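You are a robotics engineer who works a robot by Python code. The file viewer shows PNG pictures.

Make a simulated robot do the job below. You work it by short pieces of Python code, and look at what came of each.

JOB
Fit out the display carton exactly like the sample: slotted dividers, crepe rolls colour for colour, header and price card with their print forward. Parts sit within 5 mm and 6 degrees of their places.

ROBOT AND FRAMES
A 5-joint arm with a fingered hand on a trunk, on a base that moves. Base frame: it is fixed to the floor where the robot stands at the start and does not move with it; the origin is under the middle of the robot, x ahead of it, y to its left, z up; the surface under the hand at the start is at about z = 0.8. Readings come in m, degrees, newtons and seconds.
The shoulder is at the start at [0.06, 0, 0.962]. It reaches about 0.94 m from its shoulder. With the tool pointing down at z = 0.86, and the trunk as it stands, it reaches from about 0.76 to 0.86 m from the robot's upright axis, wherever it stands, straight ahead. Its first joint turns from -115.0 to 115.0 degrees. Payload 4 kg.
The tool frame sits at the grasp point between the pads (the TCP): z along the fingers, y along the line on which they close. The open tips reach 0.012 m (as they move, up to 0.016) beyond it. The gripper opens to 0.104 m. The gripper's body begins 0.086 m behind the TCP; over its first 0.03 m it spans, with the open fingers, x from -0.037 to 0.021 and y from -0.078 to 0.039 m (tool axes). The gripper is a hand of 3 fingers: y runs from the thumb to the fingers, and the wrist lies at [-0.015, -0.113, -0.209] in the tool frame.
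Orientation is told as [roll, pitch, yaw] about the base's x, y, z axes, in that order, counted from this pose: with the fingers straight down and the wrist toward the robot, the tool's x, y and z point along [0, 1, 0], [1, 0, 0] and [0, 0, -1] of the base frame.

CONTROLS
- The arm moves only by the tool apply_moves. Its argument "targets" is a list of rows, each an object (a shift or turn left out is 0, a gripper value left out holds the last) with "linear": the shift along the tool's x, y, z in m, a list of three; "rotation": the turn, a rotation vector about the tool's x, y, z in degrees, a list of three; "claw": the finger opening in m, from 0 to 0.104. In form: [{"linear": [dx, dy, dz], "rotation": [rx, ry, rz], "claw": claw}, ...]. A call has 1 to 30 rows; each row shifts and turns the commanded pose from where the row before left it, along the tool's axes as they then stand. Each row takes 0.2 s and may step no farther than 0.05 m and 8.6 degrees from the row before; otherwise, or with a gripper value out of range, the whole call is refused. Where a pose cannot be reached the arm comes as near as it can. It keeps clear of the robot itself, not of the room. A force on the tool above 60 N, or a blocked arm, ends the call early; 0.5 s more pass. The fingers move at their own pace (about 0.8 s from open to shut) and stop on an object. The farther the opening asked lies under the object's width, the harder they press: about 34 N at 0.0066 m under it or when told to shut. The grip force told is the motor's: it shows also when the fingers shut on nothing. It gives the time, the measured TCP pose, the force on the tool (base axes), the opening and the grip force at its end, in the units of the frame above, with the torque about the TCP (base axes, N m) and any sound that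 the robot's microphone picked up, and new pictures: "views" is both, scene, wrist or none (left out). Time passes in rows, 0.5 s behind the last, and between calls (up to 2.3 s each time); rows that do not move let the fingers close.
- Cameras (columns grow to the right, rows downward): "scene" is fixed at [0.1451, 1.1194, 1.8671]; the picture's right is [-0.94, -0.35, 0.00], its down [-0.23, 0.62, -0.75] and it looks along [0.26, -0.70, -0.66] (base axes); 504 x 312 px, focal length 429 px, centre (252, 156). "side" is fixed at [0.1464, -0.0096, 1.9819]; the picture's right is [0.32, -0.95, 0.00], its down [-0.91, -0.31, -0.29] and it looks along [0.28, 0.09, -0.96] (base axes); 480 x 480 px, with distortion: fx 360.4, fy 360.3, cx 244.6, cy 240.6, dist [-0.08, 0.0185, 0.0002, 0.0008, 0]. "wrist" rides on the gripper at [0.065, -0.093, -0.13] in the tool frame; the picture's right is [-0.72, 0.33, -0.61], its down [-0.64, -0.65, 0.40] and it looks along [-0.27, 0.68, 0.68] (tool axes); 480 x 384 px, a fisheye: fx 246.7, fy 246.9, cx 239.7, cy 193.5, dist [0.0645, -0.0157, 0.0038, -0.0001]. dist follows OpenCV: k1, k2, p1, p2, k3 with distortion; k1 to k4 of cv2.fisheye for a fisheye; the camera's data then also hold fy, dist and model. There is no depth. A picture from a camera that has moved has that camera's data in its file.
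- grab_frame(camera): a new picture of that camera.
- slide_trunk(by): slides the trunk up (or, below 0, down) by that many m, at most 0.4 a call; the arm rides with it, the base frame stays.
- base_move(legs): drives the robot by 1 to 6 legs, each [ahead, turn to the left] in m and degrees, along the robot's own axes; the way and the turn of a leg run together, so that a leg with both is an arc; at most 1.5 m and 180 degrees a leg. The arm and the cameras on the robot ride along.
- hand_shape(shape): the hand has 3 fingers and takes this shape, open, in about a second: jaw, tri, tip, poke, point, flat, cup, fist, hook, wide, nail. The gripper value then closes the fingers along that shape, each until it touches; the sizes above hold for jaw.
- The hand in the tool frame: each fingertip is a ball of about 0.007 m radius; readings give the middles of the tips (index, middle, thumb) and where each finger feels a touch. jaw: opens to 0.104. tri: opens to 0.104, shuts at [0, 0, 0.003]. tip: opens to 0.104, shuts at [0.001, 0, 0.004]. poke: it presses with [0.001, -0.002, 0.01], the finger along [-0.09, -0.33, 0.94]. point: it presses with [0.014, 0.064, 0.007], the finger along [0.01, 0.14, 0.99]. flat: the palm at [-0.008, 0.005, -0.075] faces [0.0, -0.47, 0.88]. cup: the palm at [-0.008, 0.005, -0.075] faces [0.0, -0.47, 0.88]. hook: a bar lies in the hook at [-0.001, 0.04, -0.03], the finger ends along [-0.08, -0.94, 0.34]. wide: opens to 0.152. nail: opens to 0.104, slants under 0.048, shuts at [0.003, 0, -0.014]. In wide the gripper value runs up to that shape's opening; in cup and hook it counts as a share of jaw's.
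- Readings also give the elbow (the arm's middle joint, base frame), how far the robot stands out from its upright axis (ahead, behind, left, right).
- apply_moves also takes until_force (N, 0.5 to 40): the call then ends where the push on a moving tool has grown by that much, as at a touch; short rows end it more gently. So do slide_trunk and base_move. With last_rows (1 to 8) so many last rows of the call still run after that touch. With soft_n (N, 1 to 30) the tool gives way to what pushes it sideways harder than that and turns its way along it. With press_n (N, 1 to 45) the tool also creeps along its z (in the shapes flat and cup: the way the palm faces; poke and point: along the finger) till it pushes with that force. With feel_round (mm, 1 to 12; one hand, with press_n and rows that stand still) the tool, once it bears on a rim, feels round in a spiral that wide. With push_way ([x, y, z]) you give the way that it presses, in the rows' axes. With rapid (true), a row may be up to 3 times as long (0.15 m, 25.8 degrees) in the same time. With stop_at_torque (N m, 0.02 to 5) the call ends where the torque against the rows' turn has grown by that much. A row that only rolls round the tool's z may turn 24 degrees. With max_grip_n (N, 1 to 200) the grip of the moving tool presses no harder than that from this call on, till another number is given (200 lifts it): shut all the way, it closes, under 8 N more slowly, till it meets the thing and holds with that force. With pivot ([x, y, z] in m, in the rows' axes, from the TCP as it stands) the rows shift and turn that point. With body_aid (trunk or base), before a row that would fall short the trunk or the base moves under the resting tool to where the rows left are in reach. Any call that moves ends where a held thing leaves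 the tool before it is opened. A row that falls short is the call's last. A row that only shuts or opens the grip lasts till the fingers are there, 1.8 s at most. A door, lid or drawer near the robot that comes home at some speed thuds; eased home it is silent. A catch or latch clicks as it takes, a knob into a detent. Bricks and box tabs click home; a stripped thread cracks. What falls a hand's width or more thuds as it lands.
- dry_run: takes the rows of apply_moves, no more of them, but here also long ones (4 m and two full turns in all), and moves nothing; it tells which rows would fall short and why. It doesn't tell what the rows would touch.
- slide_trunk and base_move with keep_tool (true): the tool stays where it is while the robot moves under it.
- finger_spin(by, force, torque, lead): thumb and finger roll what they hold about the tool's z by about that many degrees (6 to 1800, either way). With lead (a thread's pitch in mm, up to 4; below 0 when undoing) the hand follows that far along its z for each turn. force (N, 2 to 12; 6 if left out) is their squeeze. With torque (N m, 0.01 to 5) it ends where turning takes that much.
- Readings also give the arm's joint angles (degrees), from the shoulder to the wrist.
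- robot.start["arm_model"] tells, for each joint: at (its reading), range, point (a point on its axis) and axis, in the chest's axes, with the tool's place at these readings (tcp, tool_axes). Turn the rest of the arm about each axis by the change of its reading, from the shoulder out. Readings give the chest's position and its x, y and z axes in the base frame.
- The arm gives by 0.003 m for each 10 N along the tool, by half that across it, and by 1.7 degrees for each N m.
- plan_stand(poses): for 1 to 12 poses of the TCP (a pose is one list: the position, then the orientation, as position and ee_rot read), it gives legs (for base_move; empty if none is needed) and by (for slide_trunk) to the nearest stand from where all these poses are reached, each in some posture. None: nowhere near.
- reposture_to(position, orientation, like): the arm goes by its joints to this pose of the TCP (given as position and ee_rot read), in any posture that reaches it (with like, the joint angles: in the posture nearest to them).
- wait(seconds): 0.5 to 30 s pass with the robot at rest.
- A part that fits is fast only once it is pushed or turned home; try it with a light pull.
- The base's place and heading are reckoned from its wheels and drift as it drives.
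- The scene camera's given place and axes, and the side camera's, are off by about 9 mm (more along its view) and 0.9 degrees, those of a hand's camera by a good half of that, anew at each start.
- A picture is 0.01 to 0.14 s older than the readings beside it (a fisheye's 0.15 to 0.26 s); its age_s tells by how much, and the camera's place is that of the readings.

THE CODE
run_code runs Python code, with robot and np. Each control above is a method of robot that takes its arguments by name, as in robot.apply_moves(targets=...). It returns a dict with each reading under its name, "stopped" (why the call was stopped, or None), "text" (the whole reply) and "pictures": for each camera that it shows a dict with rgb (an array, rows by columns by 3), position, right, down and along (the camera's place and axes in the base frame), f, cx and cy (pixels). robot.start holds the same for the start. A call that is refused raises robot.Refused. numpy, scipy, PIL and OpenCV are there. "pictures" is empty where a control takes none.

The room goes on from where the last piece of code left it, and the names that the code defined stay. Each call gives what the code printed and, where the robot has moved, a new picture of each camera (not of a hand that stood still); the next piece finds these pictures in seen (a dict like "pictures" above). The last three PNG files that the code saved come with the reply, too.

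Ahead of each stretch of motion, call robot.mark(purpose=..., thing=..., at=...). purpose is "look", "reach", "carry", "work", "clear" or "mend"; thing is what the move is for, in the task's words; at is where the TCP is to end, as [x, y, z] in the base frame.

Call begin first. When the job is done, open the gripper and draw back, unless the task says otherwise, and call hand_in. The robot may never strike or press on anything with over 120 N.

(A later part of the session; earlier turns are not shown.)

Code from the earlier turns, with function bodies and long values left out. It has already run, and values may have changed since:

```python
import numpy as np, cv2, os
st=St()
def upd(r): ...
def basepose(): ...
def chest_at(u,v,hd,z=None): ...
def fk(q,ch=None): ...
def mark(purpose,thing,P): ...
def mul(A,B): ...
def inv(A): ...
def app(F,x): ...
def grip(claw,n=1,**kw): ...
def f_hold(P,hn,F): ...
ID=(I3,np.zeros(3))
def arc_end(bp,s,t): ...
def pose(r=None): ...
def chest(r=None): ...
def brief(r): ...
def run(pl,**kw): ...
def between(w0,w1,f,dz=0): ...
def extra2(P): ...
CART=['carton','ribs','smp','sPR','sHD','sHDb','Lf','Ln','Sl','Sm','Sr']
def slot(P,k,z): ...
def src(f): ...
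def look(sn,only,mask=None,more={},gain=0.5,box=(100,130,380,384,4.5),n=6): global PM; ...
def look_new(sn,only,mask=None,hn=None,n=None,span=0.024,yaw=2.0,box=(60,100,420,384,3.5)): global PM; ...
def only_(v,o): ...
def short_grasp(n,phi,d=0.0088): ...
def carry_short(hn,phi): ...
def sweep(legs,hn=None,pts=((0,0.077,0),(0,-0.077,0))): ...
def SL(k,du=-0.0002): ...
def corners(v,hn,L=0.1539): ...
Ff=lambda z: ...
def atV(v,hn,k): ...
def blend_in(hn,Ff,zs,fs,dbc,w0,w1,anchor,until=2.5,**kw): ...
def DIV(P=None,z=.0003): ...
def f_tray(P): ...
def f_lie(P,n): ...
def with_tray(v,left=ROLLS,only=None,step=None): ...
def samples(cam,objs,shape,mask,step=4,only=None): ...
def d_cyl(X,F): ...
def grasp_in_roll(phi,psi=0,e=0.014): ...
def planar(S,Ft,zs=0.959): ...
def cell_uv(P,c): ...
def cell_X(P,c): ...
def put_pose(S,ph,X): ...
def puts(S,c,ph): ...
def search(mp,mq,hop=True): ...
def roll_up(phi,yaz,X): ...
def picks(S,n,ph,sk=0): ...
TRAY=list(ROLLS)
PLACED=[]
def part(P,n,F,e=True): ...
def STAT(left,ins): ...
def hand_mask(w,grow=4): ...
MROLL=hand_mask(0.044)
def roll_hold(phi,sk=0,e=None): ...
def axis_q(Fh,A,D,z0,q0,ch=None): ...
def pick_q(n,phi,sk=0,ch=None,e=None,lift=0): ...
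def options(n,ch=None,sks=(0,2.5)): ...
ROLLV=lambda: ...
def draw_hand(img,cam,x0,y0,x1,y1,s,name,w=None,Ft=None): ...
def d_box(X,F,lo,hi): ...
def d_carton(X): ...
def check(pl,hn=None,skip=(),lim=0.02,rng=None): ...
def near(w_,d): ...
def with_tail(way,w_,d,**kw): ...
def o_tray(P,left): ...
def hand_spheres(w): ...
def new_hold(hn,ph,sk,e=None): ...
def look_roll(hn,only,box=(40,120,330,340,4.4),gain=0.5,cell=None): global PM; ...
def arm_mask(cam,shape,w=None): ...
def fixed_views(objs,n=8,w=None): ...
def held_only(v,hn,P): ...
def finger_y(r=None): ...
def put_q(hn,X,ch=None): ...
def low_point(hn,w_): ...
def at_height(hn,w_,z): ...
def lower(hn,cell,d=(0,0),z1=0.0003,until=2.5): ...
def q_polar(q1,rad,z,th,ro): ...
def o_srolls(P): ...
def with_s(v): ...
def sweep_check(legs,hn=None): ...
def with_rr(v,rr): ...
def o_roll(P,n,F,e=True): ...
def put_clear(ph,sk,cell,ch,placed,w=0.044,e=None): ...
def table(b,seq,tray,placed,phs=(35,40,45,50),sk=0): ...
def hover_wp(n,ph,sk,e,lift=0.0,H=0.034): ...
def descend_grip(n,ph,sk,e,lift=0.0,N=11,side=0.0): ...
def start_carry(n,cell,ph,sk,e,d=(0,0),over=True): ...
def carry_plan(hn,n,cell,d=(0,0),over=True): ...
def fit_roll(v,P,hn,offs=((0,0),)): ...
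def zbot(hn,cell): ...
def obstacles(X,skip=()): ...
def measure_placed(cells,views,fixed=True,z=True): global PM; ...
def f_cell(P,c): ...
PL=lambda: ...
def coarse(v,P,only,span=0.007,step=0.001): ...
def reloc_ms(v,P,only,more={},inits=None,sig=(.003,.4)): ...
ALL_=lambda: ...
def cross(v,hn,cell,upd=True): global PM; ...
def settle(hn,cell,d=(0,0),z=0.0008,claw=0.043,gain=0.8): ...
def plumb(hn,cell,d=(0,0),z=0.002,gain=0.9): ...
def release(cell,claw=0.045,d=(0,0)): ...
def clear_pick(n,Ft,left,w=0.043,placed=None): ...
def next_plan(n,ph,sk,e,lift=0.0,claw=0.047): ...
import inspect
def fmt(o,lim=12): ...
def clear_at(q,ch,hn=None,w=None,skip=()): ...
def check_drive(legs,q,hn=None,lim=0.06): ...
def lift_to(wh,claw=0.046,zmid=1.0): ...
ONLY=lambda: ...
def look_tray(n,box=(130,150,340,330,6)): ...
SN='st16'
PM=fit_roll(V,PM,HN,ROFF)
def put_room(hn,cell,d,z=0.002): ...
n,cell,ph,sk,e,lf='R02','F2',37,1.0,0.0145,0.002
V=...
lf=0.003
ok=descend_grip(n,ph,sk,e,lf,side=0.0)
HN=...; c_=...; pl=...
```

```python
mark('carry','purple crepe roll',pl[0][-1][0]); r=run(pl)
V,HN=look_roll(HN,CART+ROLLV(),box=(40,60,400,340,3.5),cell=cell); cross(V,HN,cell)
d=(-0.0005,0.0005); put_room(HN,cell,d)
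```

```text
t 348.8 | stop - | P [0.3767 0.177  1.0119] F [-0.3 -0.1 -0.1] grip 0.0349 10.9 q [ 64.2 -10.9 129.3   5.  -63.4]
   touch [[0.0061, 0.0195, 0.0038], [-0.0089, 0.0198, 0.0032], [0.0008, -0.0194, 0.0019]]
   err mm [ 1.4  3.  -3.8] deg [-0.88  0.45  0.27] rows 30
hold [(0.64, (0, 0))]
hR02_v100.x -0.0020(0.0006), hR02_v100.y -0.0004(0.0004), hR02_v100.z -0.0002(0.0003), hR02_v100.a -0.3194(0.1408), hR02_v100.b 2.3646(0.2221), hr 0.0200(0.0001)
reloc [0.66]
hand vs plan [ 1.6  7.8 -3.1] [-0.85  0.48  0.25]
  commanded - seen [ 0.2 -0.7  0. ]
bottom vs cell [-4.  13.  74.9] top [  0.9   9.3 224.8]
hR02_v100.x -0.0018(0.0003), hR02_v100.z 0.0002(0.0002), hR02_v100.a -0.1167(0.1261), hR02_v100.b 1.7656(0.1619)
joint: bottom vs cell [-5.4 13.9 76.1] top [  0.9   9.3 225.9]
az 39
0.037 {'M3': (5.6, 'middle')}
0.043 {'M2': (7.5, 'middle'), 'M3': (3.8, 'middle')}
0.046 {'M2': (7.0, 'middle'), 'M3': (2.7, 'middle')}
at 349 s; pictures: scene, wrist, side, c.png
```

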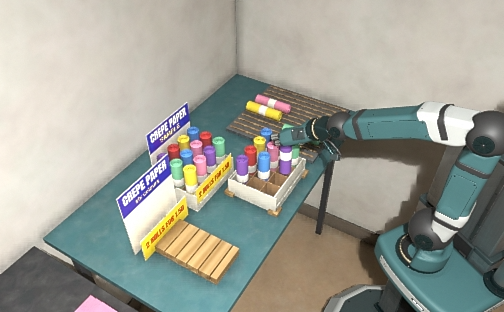

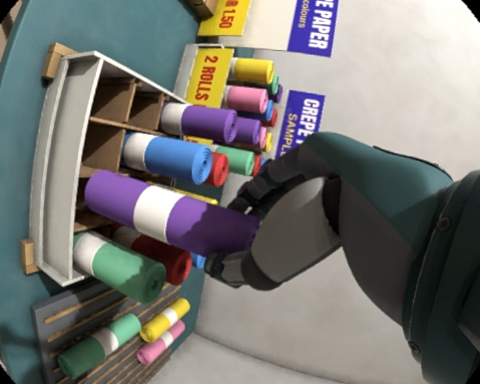

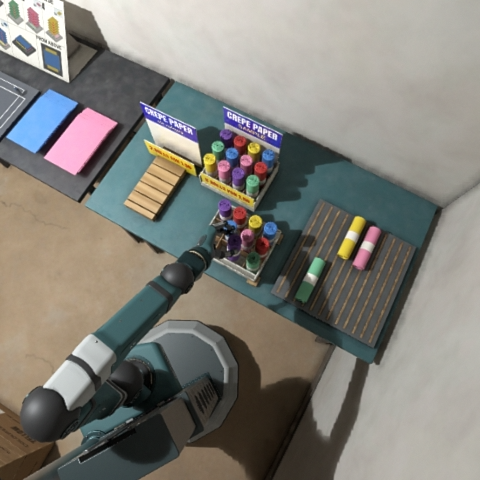

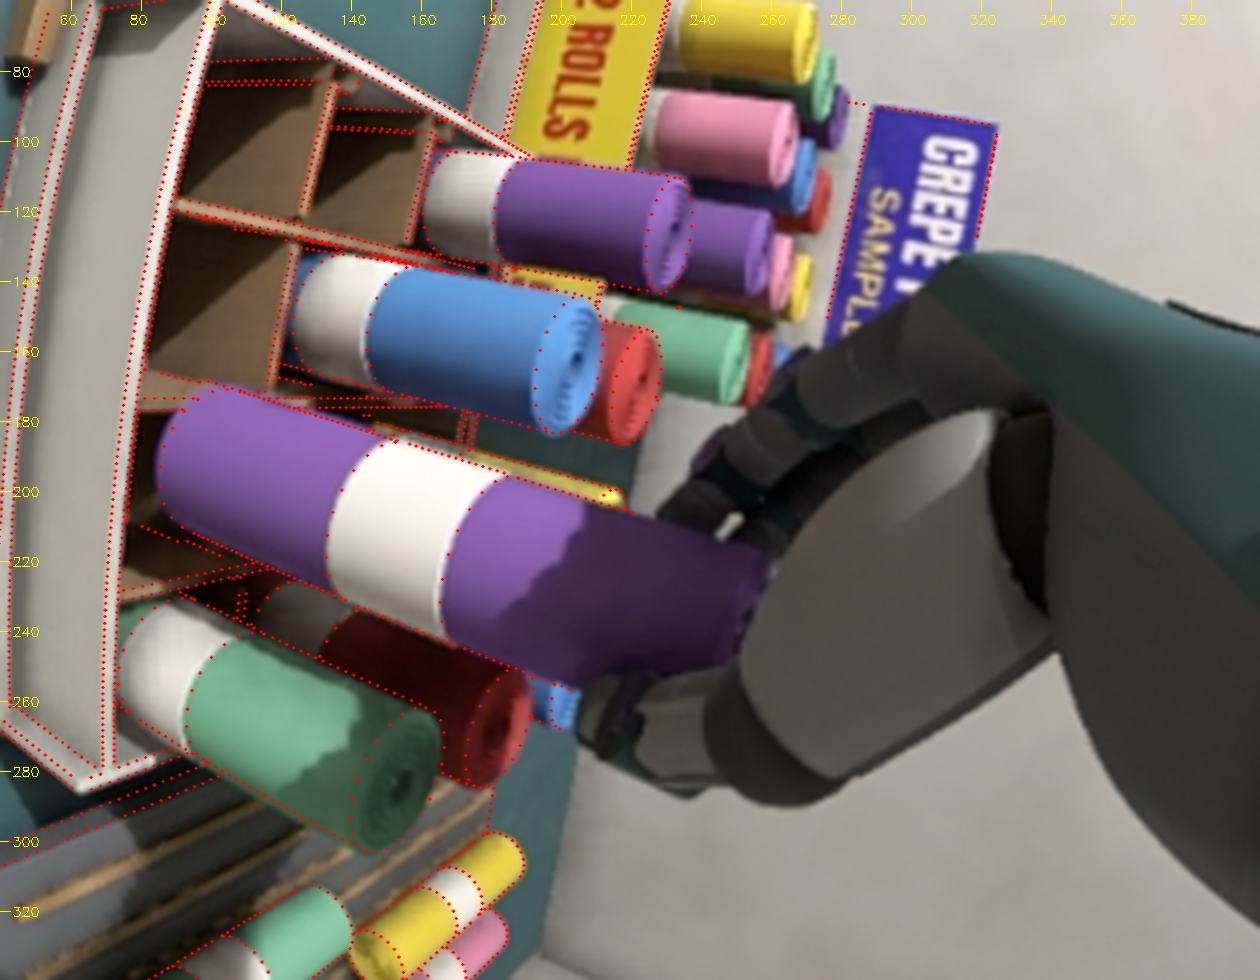

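```python
def lower(hn,cell,d=(0,0),z1=0.0003,until=2.5):
    X=cell_X(PM,cell)+[d[0],d[1],0]; P_,R_=pose(); F0=f_hold(PM,hn,(R_,P_))[1]; z0=F0[2]-X[2]; off=np.linalg.norm((F0-X)[:2])
    za=min(z0-0.002,0.0725)
    if off>0.006: fs=[0.35,0.75,0.97,1]; zs=[z0-0.1*(z0-za),z0-0.4*(z0-za),za,za-0.003]
    else: fs=[0.5,0.9,1]; zs=[z0-0.002,z0-0.005,z0-0.009]
    zs=zs+list(np.linspace(zs[-1],z1+0.002,int(np.ceil((zs[-1]-0.002-z1)/0.005))+1)[1:])+[z1]
    w0=put_q(hn,X+[0,0,z0]); poses=[];J=[]; print('  correction mm',np.round((w0[0]-P_)*1e3,1),'q',np.round(w0[1]-st.q,1))
    for i,z in enumerate(zs):
        f=fs[i] if i<len(fs) else 1; p,q=near(between((P_,st.q),w0,f),[0,0,z-z0]); poses.append((p,fk(q)[1])); J.append(q)
    pl=(poses,[None]*len(poses),J); check(pl,None,skip=('carton',),lim=0.01)
    return run(pl,until_force=until)
d=(-0.001,0.0003); r=lower(HN,cell,d,z1=0.0045)
V,HN=look_roll(HN,CART+ROLLV(),box=(40,60,400,340,3.5),cell=cell); cross(V,HN,cell)
```

```text
correction mm [-1.5 -8.8 -0.1] q [ 0.9 -0.6  2.2 -4.3 -1.8]
  rows 18 q min [ 65. -11. 130. -13. -65.] max [ 65.2  -4.2 137.8   3.5 -63.9] {}
t 352.7 | stop - | P [0.3737 0.1732 0.9414] F [-0.4  0.4 -1. ] grip 0.0349 11.5 q [ 65.1  -4.2 137.7 -13.  -65. ]
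   touch [[0.0052, 0.0194, 0.004], [-0.0091, 0.0203, 0.0029], [0.0012, -0.0191, 0.0014]]
   err mm [-2.   0.8  0.5] deg [ 0.01 -0.27  0.02] rows 18
hold [(0.66, (0, 0))]
hR02_v101.x -0.0021(0.0006), hR02_v101.y -0.0004(0.0004), hR02_v101.z -0.0001(0.0003), hR02_v101.a -0.6166(0.2458), hR02_v101.b 2.5180(0.3377), hr 0.0200(0.0001)
reloc [0.65]
hand vs plan [1.1 0.4 0.8] [-0.01 -0.15 -0.06]
  commanded - seen [-0.1 -0.5 -0.2]
bottom vs cell [ 2.7 -0.   4.3] top [  0.1   0.7 154.2]
hR02_v101.x -0.0022(0.0003), hR02_v101.z -0.0002(0.0002), hR02_v101.a -0.5937(0.2461), hR02_v101.b 2.2230(0.3115)
joint: bottom vs cell [2.3 0.3 5. ] top [  0.2   0.5 155. ]
at 353 s; pictures: scene, wrist, side, c.png
```

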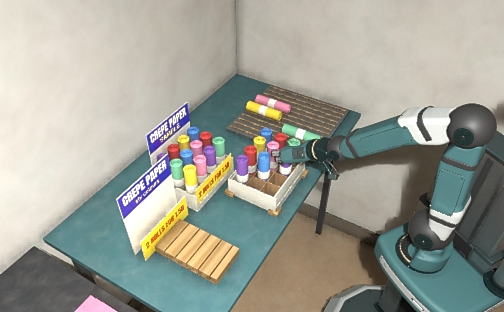

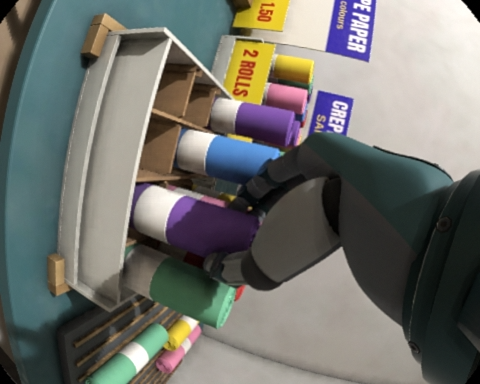

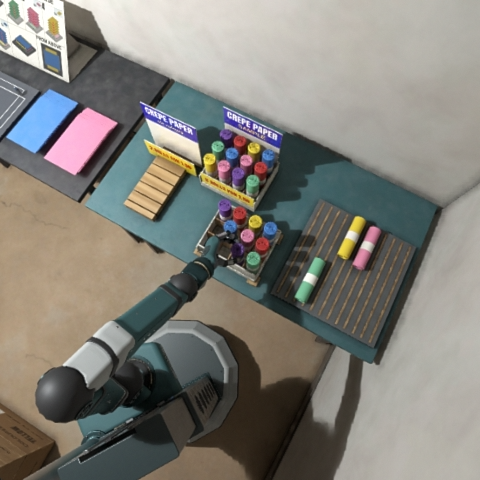

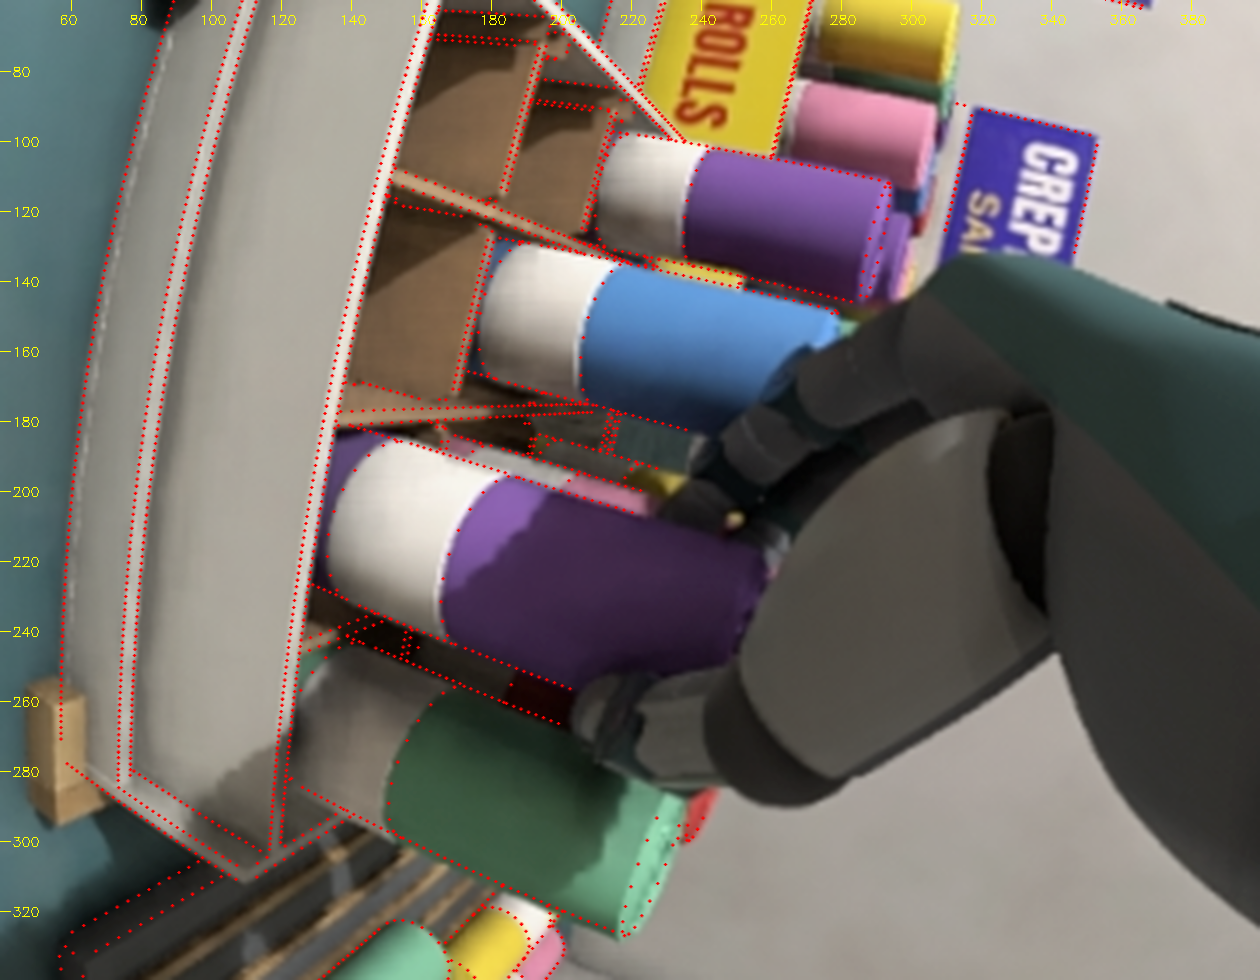

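```python
d=(-0.0003,0.0005); r=plumb(HN,cell,d,0.0018,gain=0.9)
V=release(cell,0.044,d); measure_placed([cell,'M2','M3'],[V],z=False,fixed=True)
bp=basepose(); print(bp)
for s in(0,0.04,0.08):
    ch=chest_at(*(arc_end(bp,s,0)+[0.002,-0.004,0.6])); chp=chest_at(*arc_end(bp,s,0)); print('== s',s); tr=list(TRAY); pc=list(PLACED)
    for n_,c_ in(('R13','F3'),('R01','M4'),('R12','F4')):
        for ph_ in(42,47,52):
            q_,ps,F_=pick_q(n_,ph_,1.0,ch,e=0.013,lift=0.003); print(n_,ph_,round(ps,1),fmt(clear_pick(n_,F_,tr,0.045),6),put_clear(ph_,1,c_,chp,pc,e=0.013))
        tr.remove(n_); pc.append(c_)
```

```text
plumb mm [-0.6  0.5 -3. ] [-0.   0.3 -0.1  0.5  0. ]
t 353.6 | stop - | P [0.3789 0.1728 0.9395] F [0.2 0.  1.3] grip 0.0359 11.0 q [ 65.1  -3.8 137.5 -12.4 -64.9]
   touch [[0.0055, 0.0198, 0.0043], [-0.0088, 0.0196, 0.0023], [0.0017, -0.0189, 0.0018]]
   err mm [2.8 0.  0.9] deg [ 0.32 -0.18  0.16] rows 3
t 354.8 | stop - | P [0.3786 0.1729 0.9392] F [-0.  -0.4  0.7] grip 0.0434 0.1 q [ 65.1  -3.8 137.5 -12.4 -64.9]
   mean force [0.23, 0.08, 0.41]
   tips [[0.0055, 0.029, 0.0043], [-0.0116, 0.0291, 0.004], [-0.0001, -0.029, 0.0032]]
reloc [0.6, 0.6, 0.6, 0.6, 0.6]
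hand vs plan [-0.   1.1 -1.9] [ 0.13 -0.    0.  ]
  commanded - seen [-0.6 -0.1 -0.3]
v102 n 130 / 132 med|r| 0.17
scene_now n 109 / 117 med|r| 0.24
side_now n 88 / 101 med|r| 0.21
{'F2': [2.4, -1.5], 'M2': [-0.2, -3.8], 'M3': [0.1, 2.7]} rfz 0.81
[-0.132   0.2096 57.8366]
== s 0
R13 42 -15.7 {'tray': (0.0, 'm'), 'rail': (3.5, 'm')} (42, {'M3': (6.1, 'm')}, (-15, 135))
R13 47 -13.6 {'R12': (5.6, 't'), 'tray': (0.4, 'm'), 'rail': (4.0, 'm')} (39, {'M3': (4.2, 'm')}, (-13, 133))
R13 52 -11.6 {'R12': (5.0, 't'), 'tray': (0.9, 'm'), 'rail': (4.6, 'm')} (36, {'M3': (1.9, 'm')}, (-12, 130))
R01 42 -13.4 {'tray': (1.1, 'm'), 'rail': (4.5, 'm')} (48, {}, (-7, 126))
R01 47 -10.9 {'tray': (1.7, 'm'), 'rail': (5.2, 'm')} (45, {'B4': (7.0, 'm')}, (-5, 123))
R01 52 -8.2 {'tray': (2.5, 'm')} (42, {'B4': (4.9, 'm')}, (-3, 121))
R12 42 -20.0 {'tray': (-2.0, 'm'), 'rail': (1.7, 'm')} (49, {}, (-16, 136))
R12 47 -18.7 {'tray': (-2.0, 'm'), 'rail': (1.9, 'm')} (46, {'M4': (7.2, 'm')}, (-14, 133))
R12 52 -17.6 {'tray': (-2.0, 'm'), 'rail': (2.0, 'm')} (42, {'M4': (5.1, 'm')}, (-12, 130))
== s 0.04
R13 42 -12.2 {'R12': (5.2, 't'), 'tray': (1.7, 'm'), 'rail': (5.0, 'm')} (38, {'M3': (4.2, 'm')}, (-18, 138))
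R13 47 -9.4 {'R12': (4.4, 't'), 'tray': (2.5, 'm'), 'rail': (5.9, 'm')} (35, {'M3': (2.2, 'm')}, (-16, 136))
R13 52 -6.4 {'R12': (3.1, 't'), 'tray': (3.5, 'm')} (31, {'M3': (-0.4, 'm')}, (-15, 133))
R01 42 -8.0 {'tray': (3.7, 'm')} (44, {'B4': (7.2, 'm')}, (-10, 130))
R01 47 -4.3 {'tray': (5.1, 'm')} (41, {'B4': (5.3, 'm')}, (-8, 127))
R01 52 0.0 {} (38, {'B4': (3.2, 'm')}, (-6, 124))
R12 42 -16.8 {'tray': (-0.5, 'm'), 'rail': (3.1, 'm')} (45, {'M4': (7.2, 'm')}, (-19, 139))
R12 47 -14.9 {'tray': (-0.2, 'm'), 'rail': (3.5, 'm')} (42, {'M4': (5.3, 'm')}, (-17, 136))
R12 52 -13.1 {'tray': (0.1, 'm'), 'rail': (3.9, 'm')} (38, {'M4': (3.2, 'm')}, (-15, 134))
== s 0.08
R13 42 -8.3 {'R12': (4.1, 't'), 'tray': (3.6, 'm')} (33, {'M3': (2.0, 'm')}, (-21, 141))
R13 47 -4.6 {'R12': (2.6, 't'), 'tray': (4.9, 'm')} (30, {'M3': (-0.2, 'm')}, (-19, 138))
R13 52 -0.4 {'R12': (1.0, 't')} (27, {'M3': (-3.3, 'm')}, (-17, 135))
R01 42 -1.6 {} (41, {'B4': (5.4, 'm')}, (-13, 133))
R01 47 3.9 {} (38, {'B4': (3.5, 'm')}, (-11, 131))
R01 52 11.0 {} (34, {'B4': (1.1, 'm')}, (-10, 128))
R12 42 -13.3 {'tray': (1.1, 'm'), 'rail': (4.6, 'm')} (40, {'M4': (5.2, 'm')}, (-22, 142))
R12 47 -10.7 {'tray': (1.8, 'm'), 'rail': (5.3, 'm')} (37, {'M4': (3.4, 'm')}, (-21, 140))
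R12 52 -8.0 {'tray': (2.6, 'm')} (34, {'M4': (0.8, 'm')}, (-19, 137))
at 355 s; pictures: scene, wrist, side
```

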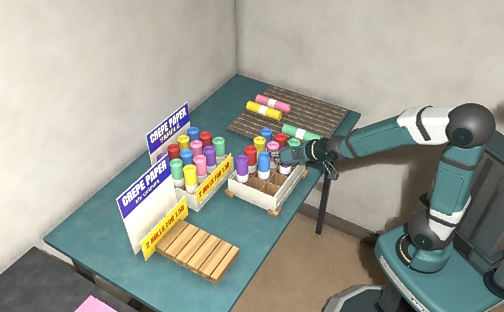

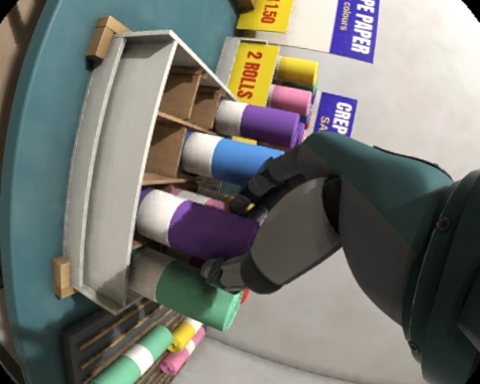

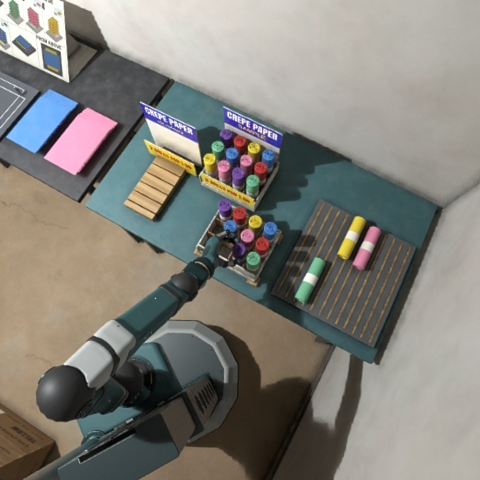

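```python
n,cell,ph,sk,e,lf='R13','F3',46,1.0,0.0135,0.0045
pl,c_=next_plan(n,ph,sk,e,lf); print(c_)
if c_>0.011:
    mark('reach','pink crepe roll',pick_q(n,ph,sk,e=e,lift=lf)[2][1]); r=run(pl); V=look_tray(n,box=(130,130,380,340,5))
    measure_placed(PLACED,[],z=False,fixed=True)
```

```text
R13 psi -13.6 q [94.7 53.7 64.6 14.3 73.2] {'R12': (5.8, 'thumb'), 'tray': (1.9, 'middle'), 'rail': (5.2, 'middle')}
  rows 30 q min [ 65.  -9.  61. -12. -65.] max [ 95.3  52.2 137.4  19.7  73.2] {'F2': (14.7, 'index', 4), 'R13': (16.1, 'middle', 29)}
0.014734195175362539
t 361.3 | stop - | P [ 0.5636 -0.1998  0.8711] F [0.2 0.4 0. ] grip 0.0469 0.1 q [95.3 52.1 62.  18.5 73.4]
   err mm [ 0.3 -1.1 -0.5] deg [ 0.16 -0.34 -0.04] rows 30
reloc [0.63]
R13.u 0.0002(0.0001), R13.v 0.0001(0.0001)
hand vs plan [ 0.7 -5.5 -0.1] [ 0.22 -1.41 -0.22]
  commanded - seen [0.5 0.5 0.2]
tool in roll [ 40.7 -14.5 136. ]
scene_now n 387 / 423 med|r| 0.3
side_now n 369 / 443 med|r| 0.24
{'B1': [0.9, 0.4], 'M1': [-1.7, -1.4], 'B2': [-2.3, -2.6], 'F1': [0.5, 1.0], 'B3': [0.2, -0.7], 'B4': [-0.1, -1.1], 'M2': [0.1, -3.1], 'M3': [0.1, 2.9], 'F2': [3.0, -0.6]} rfz 0.81
at 361 s; pictures: scene, wrist, side, c.png
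```

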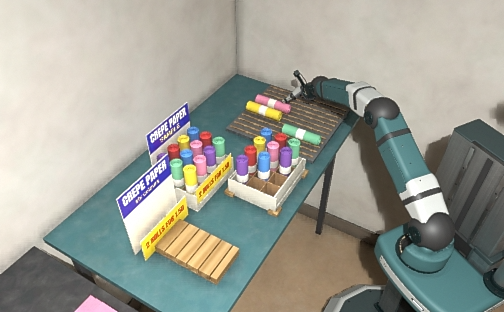

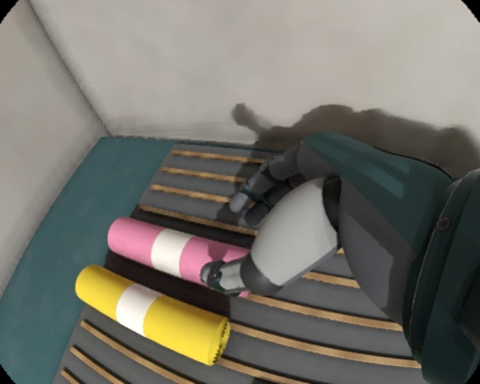

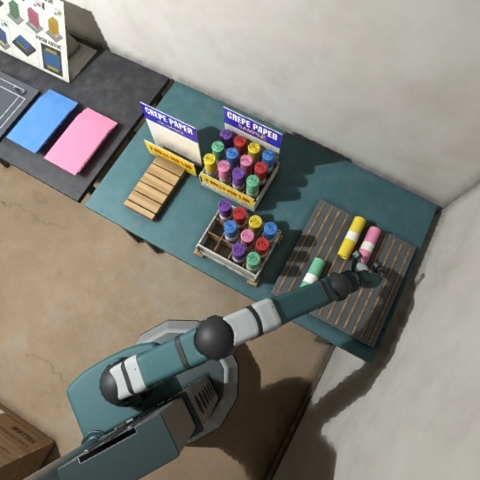

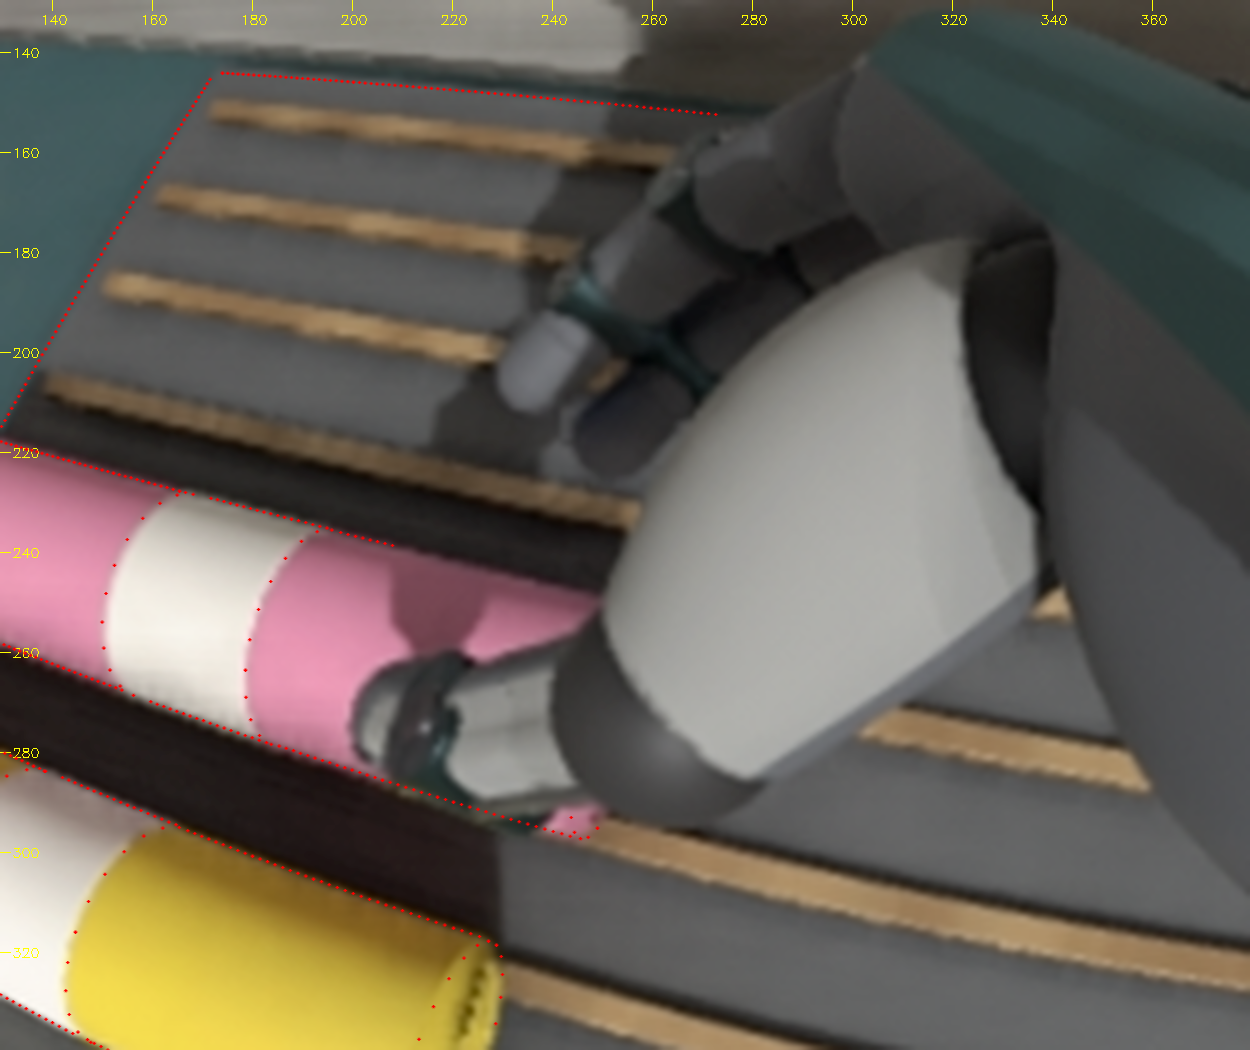

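```python
lf=0.005
ok=descend_grip(n,ph,sk,e,lf,side=0.0); print(ok)
V=look_tray(n,box=(130,130,380,340,5))
if ok:
    HN,pl,c_=start_carry(n,cell,ph,sk,e,(-0.001,0.001),over=True); PM[HN+'.b']=4.5; PM[HN+'.x']=-0.004
    pl=carry_plan(HN,n,cell,(-0.001,-0.002),True); c_=check(pl,HN,rng=(4,0),lim=0.03)
```

```text
psi -15.0 dist 34.9 side [ 1.  -4.1 -1.1]
t 363.2 | stop - | P [ 0.5616 -0.1893  0.84  ] F [-0.2 -0.1  1.1] grip 0.0469 0.0 q [94.6 53.  64.7 16.9 73.8]
   err mm [-1.9  1.3  0.8] deg [ 0.3   1.23 -0.29] rows 8
t 364.4 | stop - | P [ 0.5615 -0.1903  0.8397] F [ 0.2 -1.8 -0.1] grip 0.0364 11.3 q [94.6 53.  64.6 16.9 73.8]
   mean force [-0.03, -0.86, 0.19]
   touch [[0.0038, 0.0207, 0.006], [-0.0139, 0.0247, 0.0098], [-0.0011, -0.0173, 0.004]]
   tips [[0.0065, 0.0239, 0.0045], [-0.0112, 0.0276, 0.004], [0.0003, -0.0228, 0.002]]
True
reloc [0.51, 0.5, 0.5, 0.51, 0.44]
R13.u 0.0005(0.0001), R13.v 0.0007(0.0001)
hand vs plan [-1.   0.2  0.4] [ 0.25  0.23 -0.16]
  commanded - seen [ 0.7 -0.1 -0.6]
tool in roll [  8.6  -1.2 137.8]
  rows 30 q min [ 58. -14.  63.  15. -56.] max [ 94.6  52.7 124.   34.3  73.6] {'B1': (16.6, 'roll', 13), 'B2': (27.1, 'roll', 15), 'M2': (26.3, 'roll', 16), 'M3': (14.8, 'roll', 29), 'F2': (15.6, 'roll', 29), 'carton': (12.9, 'roll', 29)}
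  rows 30 q min [ 58. -14.  63.  17. -55.] max [ 94.6  52.7 123.5  35.3  73.6] {'B1': (16.8, 'roll', 13), 'B2': (29.6, 'roll', 15), 'M1': (28.1, 'roll', 16), 'M2': (26.8, 'roll', 17), 'F2': (12.7, 'roll', 29), 'M3': (15.3, 'roll', 29), 'carton': (12.9, 'roll', 29)}
at 364 s; pictures: scene, wrist, side, c.png
```

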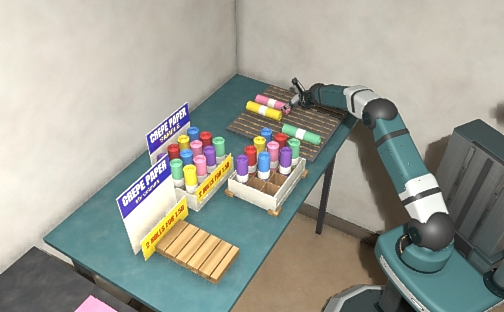

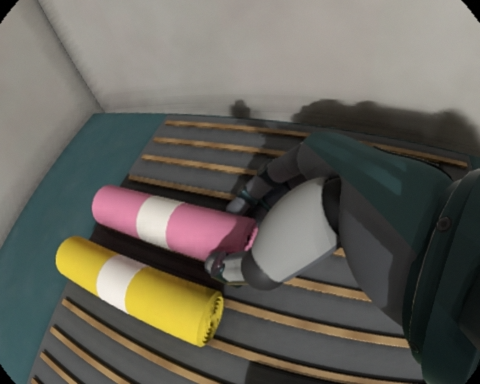

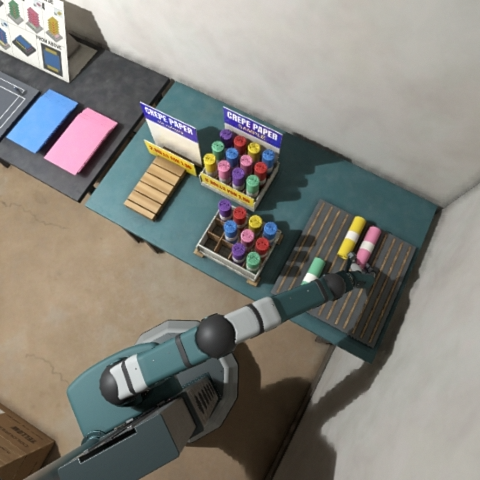

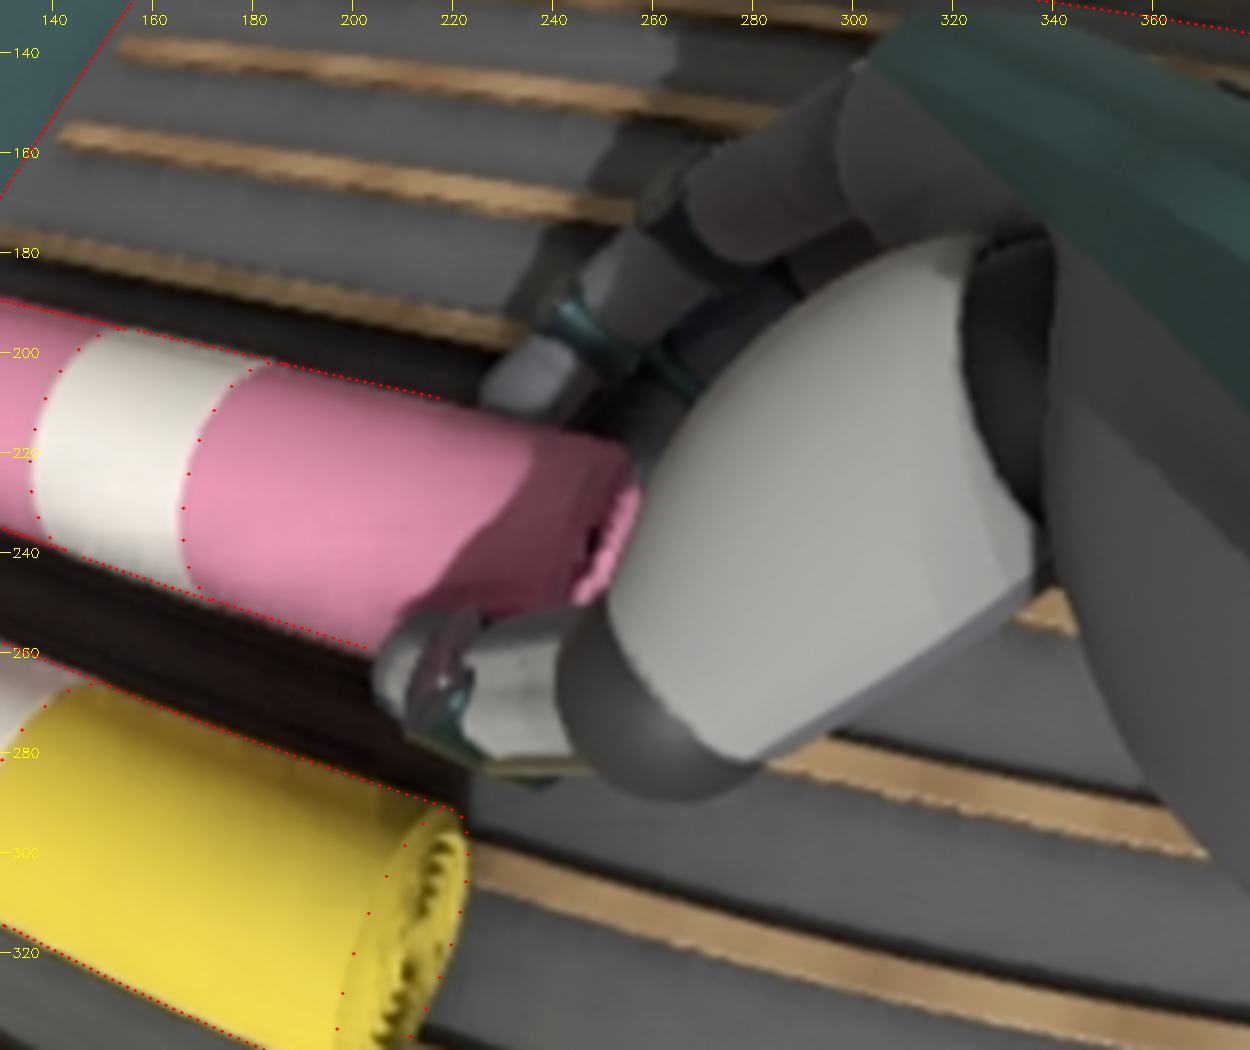

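```python
mark('carry','pink crepe roll',pl[0][-1][0]); w_=(pose()[0],st.q)
ws=[near(w_,[0,0,z]) for z in(0.0015,0.003,0.005,0.008,0.014,0.022)]
r=run(([(p,fk(q)[1]) for p,q in ws],[None]*len(ws),[q for p,q in ws]))
V,HN=look_roll(HN,ROLLV()+['carton'],box=(100,130,350,340,5))
```

```text
t 366.0 | stop - | P [ 0.5634 -0.1907  0.8612] F [-0.3  0.5  0.3] grip 0.0342 10.8 q [94.6 51.7 63.8 18.7 73.3]
   touch [[0.0041, 0.0173, 0.0048], [-0.0108, 0.0203, 0.0046], [-0.0009, -0.0171, 0.0043]]
   err mm [ 0.2 -0.2  0.3] deg [-0.3   0.69  0.13] rows 6
hold [(0.85, (0, 0))]
hR13_v105.x -0.0069(0.0006), hR13_v105.y 0.0001(0.0004), hR13_v105.z -0.0013(0.0004), hR13_v105.a -0.0563(0.1083), hR13_v105.b 5.8781(0.1541), hr 0.0200(0.0001)
reloc [0.55, 0.55, 0.55, 0.55, 0.55]
hand vs plan [-0.   0.1 -4.4] [-0.44 -0.45 -0.01]
  commanded - seen [-0.2  0.2  0.3]
at 366 s; pictures: scene, wrist, side, c.png
```

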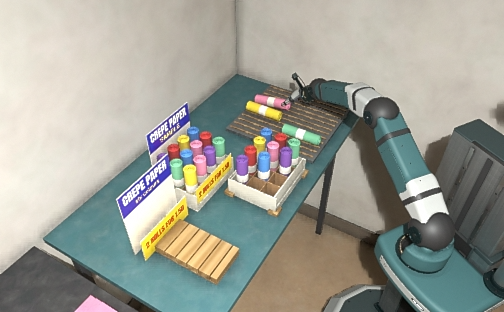

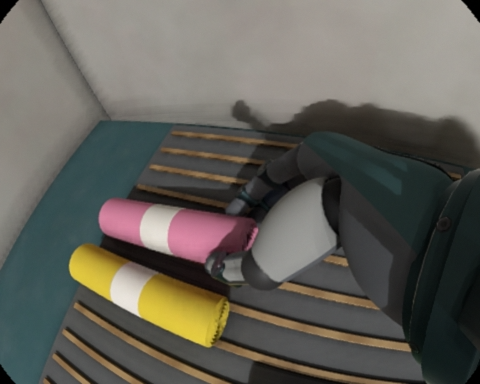

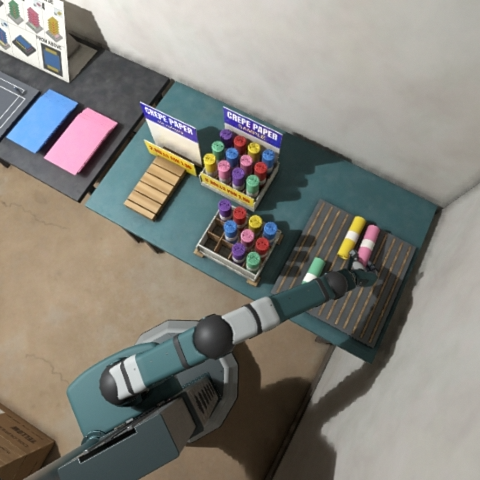

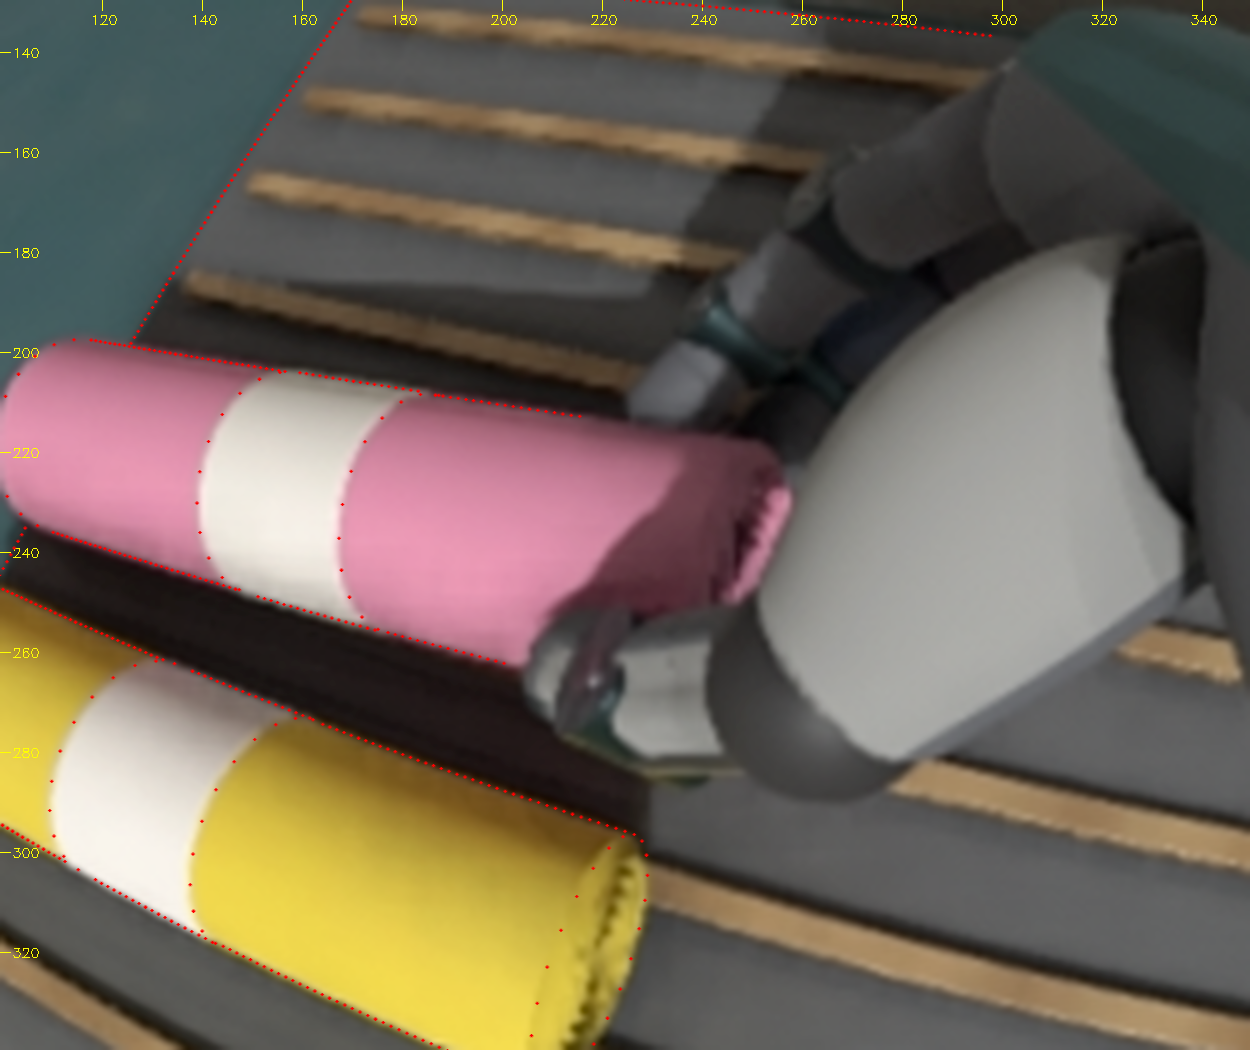

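```python
r=upd(robot.wait(seconds=2.0)); brief(r)
V,HN=look_roll(HN,ROLLV()+['carton'],box=(100,130,350,340,3))
```

```text
t 368.0 | stop - | P [ 0.5632 -0.1903  0.856 ] F [-0.1  0.2  0. ] grip 0.0335 10.9 q [94.6 51.7 63.8 18.7 73.3]
   mean force [0.17, -0.15, -0.28]
   touch [[0.0044, 0.0186, 0.0053], [-0.0112, 0.0208, 0.0042], [-0.0028, -0.0176, 0.0037]]
hold [(0.85, (0, 0))]
hR13_v106.x -0.0078(0.0006), hR13_v106.y 0.0002(0.0004), hR13_v106.z -0.0013(0.0004), hR13_v106.a -0.1412(0.1087), hR13_v106.b 6.8016(0.1538), hr 0.0201(0.0001)
reloc [0.56, 0.56, 0.56, 0.54, 0.56]
hand vs plan [ 0.6 -0.   2.7] [-0.13 -0.23  0.07]
  commanded - seen [-0.1  0.1  0.3]
at 368 s; pictures: scene, wrist, side, c.png
```

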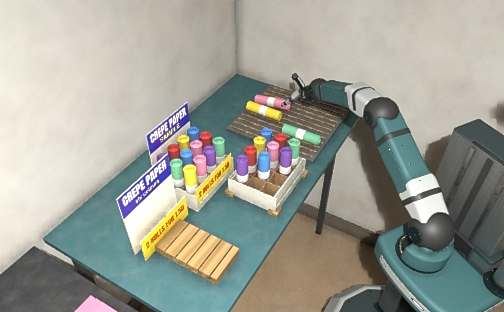

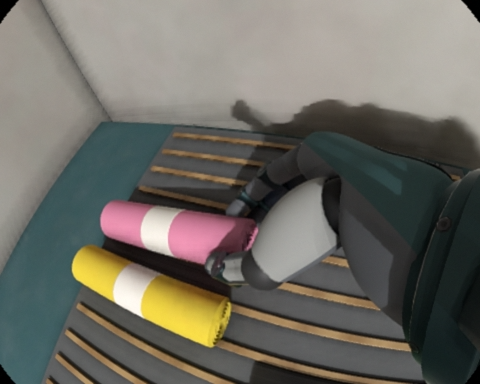

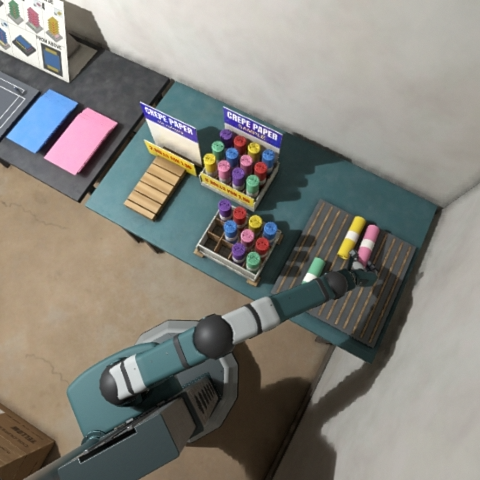

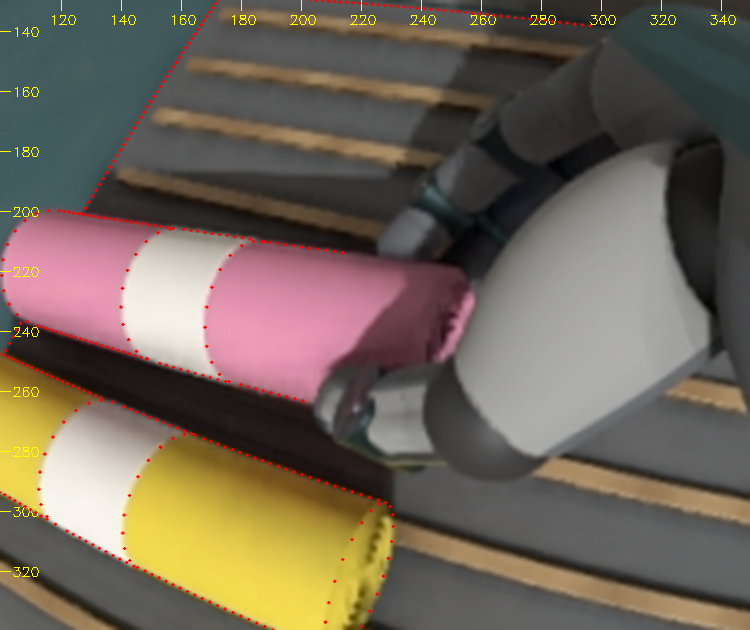

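```python
PM['R03.u']=0.03; PM['R03.v']=0.0
PM[HN+'.x']-=0.0007; PM[HN+'.b']+=0.6
F=f_lie(PM,'R03'); Fh=f_hold(PM,HN,ID); s_=0.137
qd=axis_q(Fh,app(F,[0.0005,0,s_]),F[0][:,2],s_,st.q+[4,-25,40,-25,-10],chest()); wd=(fk(qd)[0],qd); print(np.round(qd,1),np.round(wd[0],4),np.degrees(np.arcsin(fk(qd)[1][2,1])))
w_=(pose()[0],st.q); m=between(w_,wd,0.5); m=near(m,[0,0,w_[0][2]+0.002-m[0][2]])
pl=with_tail([m,near(wd,[0.008,0,0.014])],wd,[0,0,0.005],vmax=0.045,rmax=7.5); check(pl,HN,lim=0.03)
for (p,R),q in zip(pl[0],pl[2]):
    G=mul(inv(F),f_hold(PM,HN,(R,p))); print(np.round(G[1]*1e3,1),np.round(app(G,[0,0,0.15])*1e3,1))
for ph_ in(39,42): q_,ps,F_=pick_q('R03',ph_,1.0,e=0.014,lift=0.001); print(ph_,round(ps,1),np.round(q_,1),fmt(clear_pick('R03',F_,TRAY,0.046)))
```

```text
[102.9  34.2 111.2 -31.6  58.4] [ 0.3998 -0.1888  0.8429] 8.167872730332386
  rows 8 q min [ 95.  33.  69. -32.  58.] max [102.9  49.1 111.2  14.6  72.3] {'R12': (14.7, 'roll', 0), 'tray': (3.1, 'roll', 7), 'table': (14.1, 'roll', 7)}
[   3.6    6.8 -148.6] [19.7  2.4  0.5]
[   8.7    6.  -113.9] [20.2  1.9 35.6]
[ 13.    4.9 -76. ] [19.8  1.2 73.8]
[ 15.9   3.9 -43. ] [ 18.5   0.3 107. ]
[14.8  1.4 -9.5] [ 14.8  -0.1 140.5]
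[ 5.5  0.  -0. ] [  5.5  -0.  150. ]
[ 2.5  0.  -0. ] [  2.5  -0.  150. ]
[0.5 0.  0. ] [  0.5   0.  150. ]
39 -7.9 [102.9  33.7  98.4   3.   59.4] {'tray': (2.1, 'm'), 'rail': (6.5, 'm')}
42 -5.3 [102.9  33.4 101.4  -3.5  59.8] {'tray': (3.1, 'm'), 'rail': (7.4, 'm')}
at 368 s; pictures: none, as the robot has not moved
```

```python
m=near(between(w_,wd,0.4),[0,0,0]); m=near(m,[0,0,w_[0][2]+0.011-m[0][2]])
pl=with_tail([m,near(wd,[0.008,0,0.013])],wd,[0,0,0.004],vmax=0.04,rmax=7.5)
mark('mend','pink crepe roll',wd[0]); r=run(pl); r=grip(0.048)
n='R03'; TRAY.append(n); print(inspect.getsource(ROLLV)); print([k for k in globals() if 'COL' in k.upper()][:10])
V=look(SN,ROLLV()+['carton'],mask=MROLL,more={n+'.u':(0.03,.004),n+'.v':(0,.0005)},box=(100,130,350,340,5))
print('tool in roll',np.round(mul(inv(f_lie(PM,n)),V['tool'](PM))[1]*1e3,1))
```

```text
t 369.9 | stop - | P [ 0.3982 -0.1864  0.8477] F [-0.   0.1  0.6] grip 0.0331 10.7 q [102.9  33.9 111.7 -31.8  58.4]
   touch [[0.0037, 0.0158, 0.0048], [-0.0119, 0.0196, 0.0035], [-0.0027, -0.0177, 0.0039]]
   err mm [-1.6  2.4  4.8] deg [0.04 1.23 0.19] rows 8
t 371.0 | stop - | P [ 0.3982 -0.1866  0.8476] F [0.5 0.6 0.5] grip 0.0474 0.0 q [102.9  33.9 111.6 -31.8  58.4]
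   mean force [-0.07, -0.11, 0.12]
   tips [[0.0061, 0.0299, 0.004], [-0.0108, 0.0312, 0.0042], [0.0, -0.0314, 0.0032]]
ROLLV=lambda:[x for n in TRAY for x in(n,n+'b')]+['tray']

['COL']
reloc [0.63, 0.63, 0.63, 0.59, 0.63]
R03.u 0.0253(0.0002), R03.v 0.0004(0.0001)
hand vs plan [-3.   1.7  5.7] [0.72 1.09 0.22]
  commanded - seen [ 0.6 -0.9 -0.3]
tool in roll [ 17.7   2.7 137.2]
at 371 s; pictures: scene, wrist, side, c.png
```

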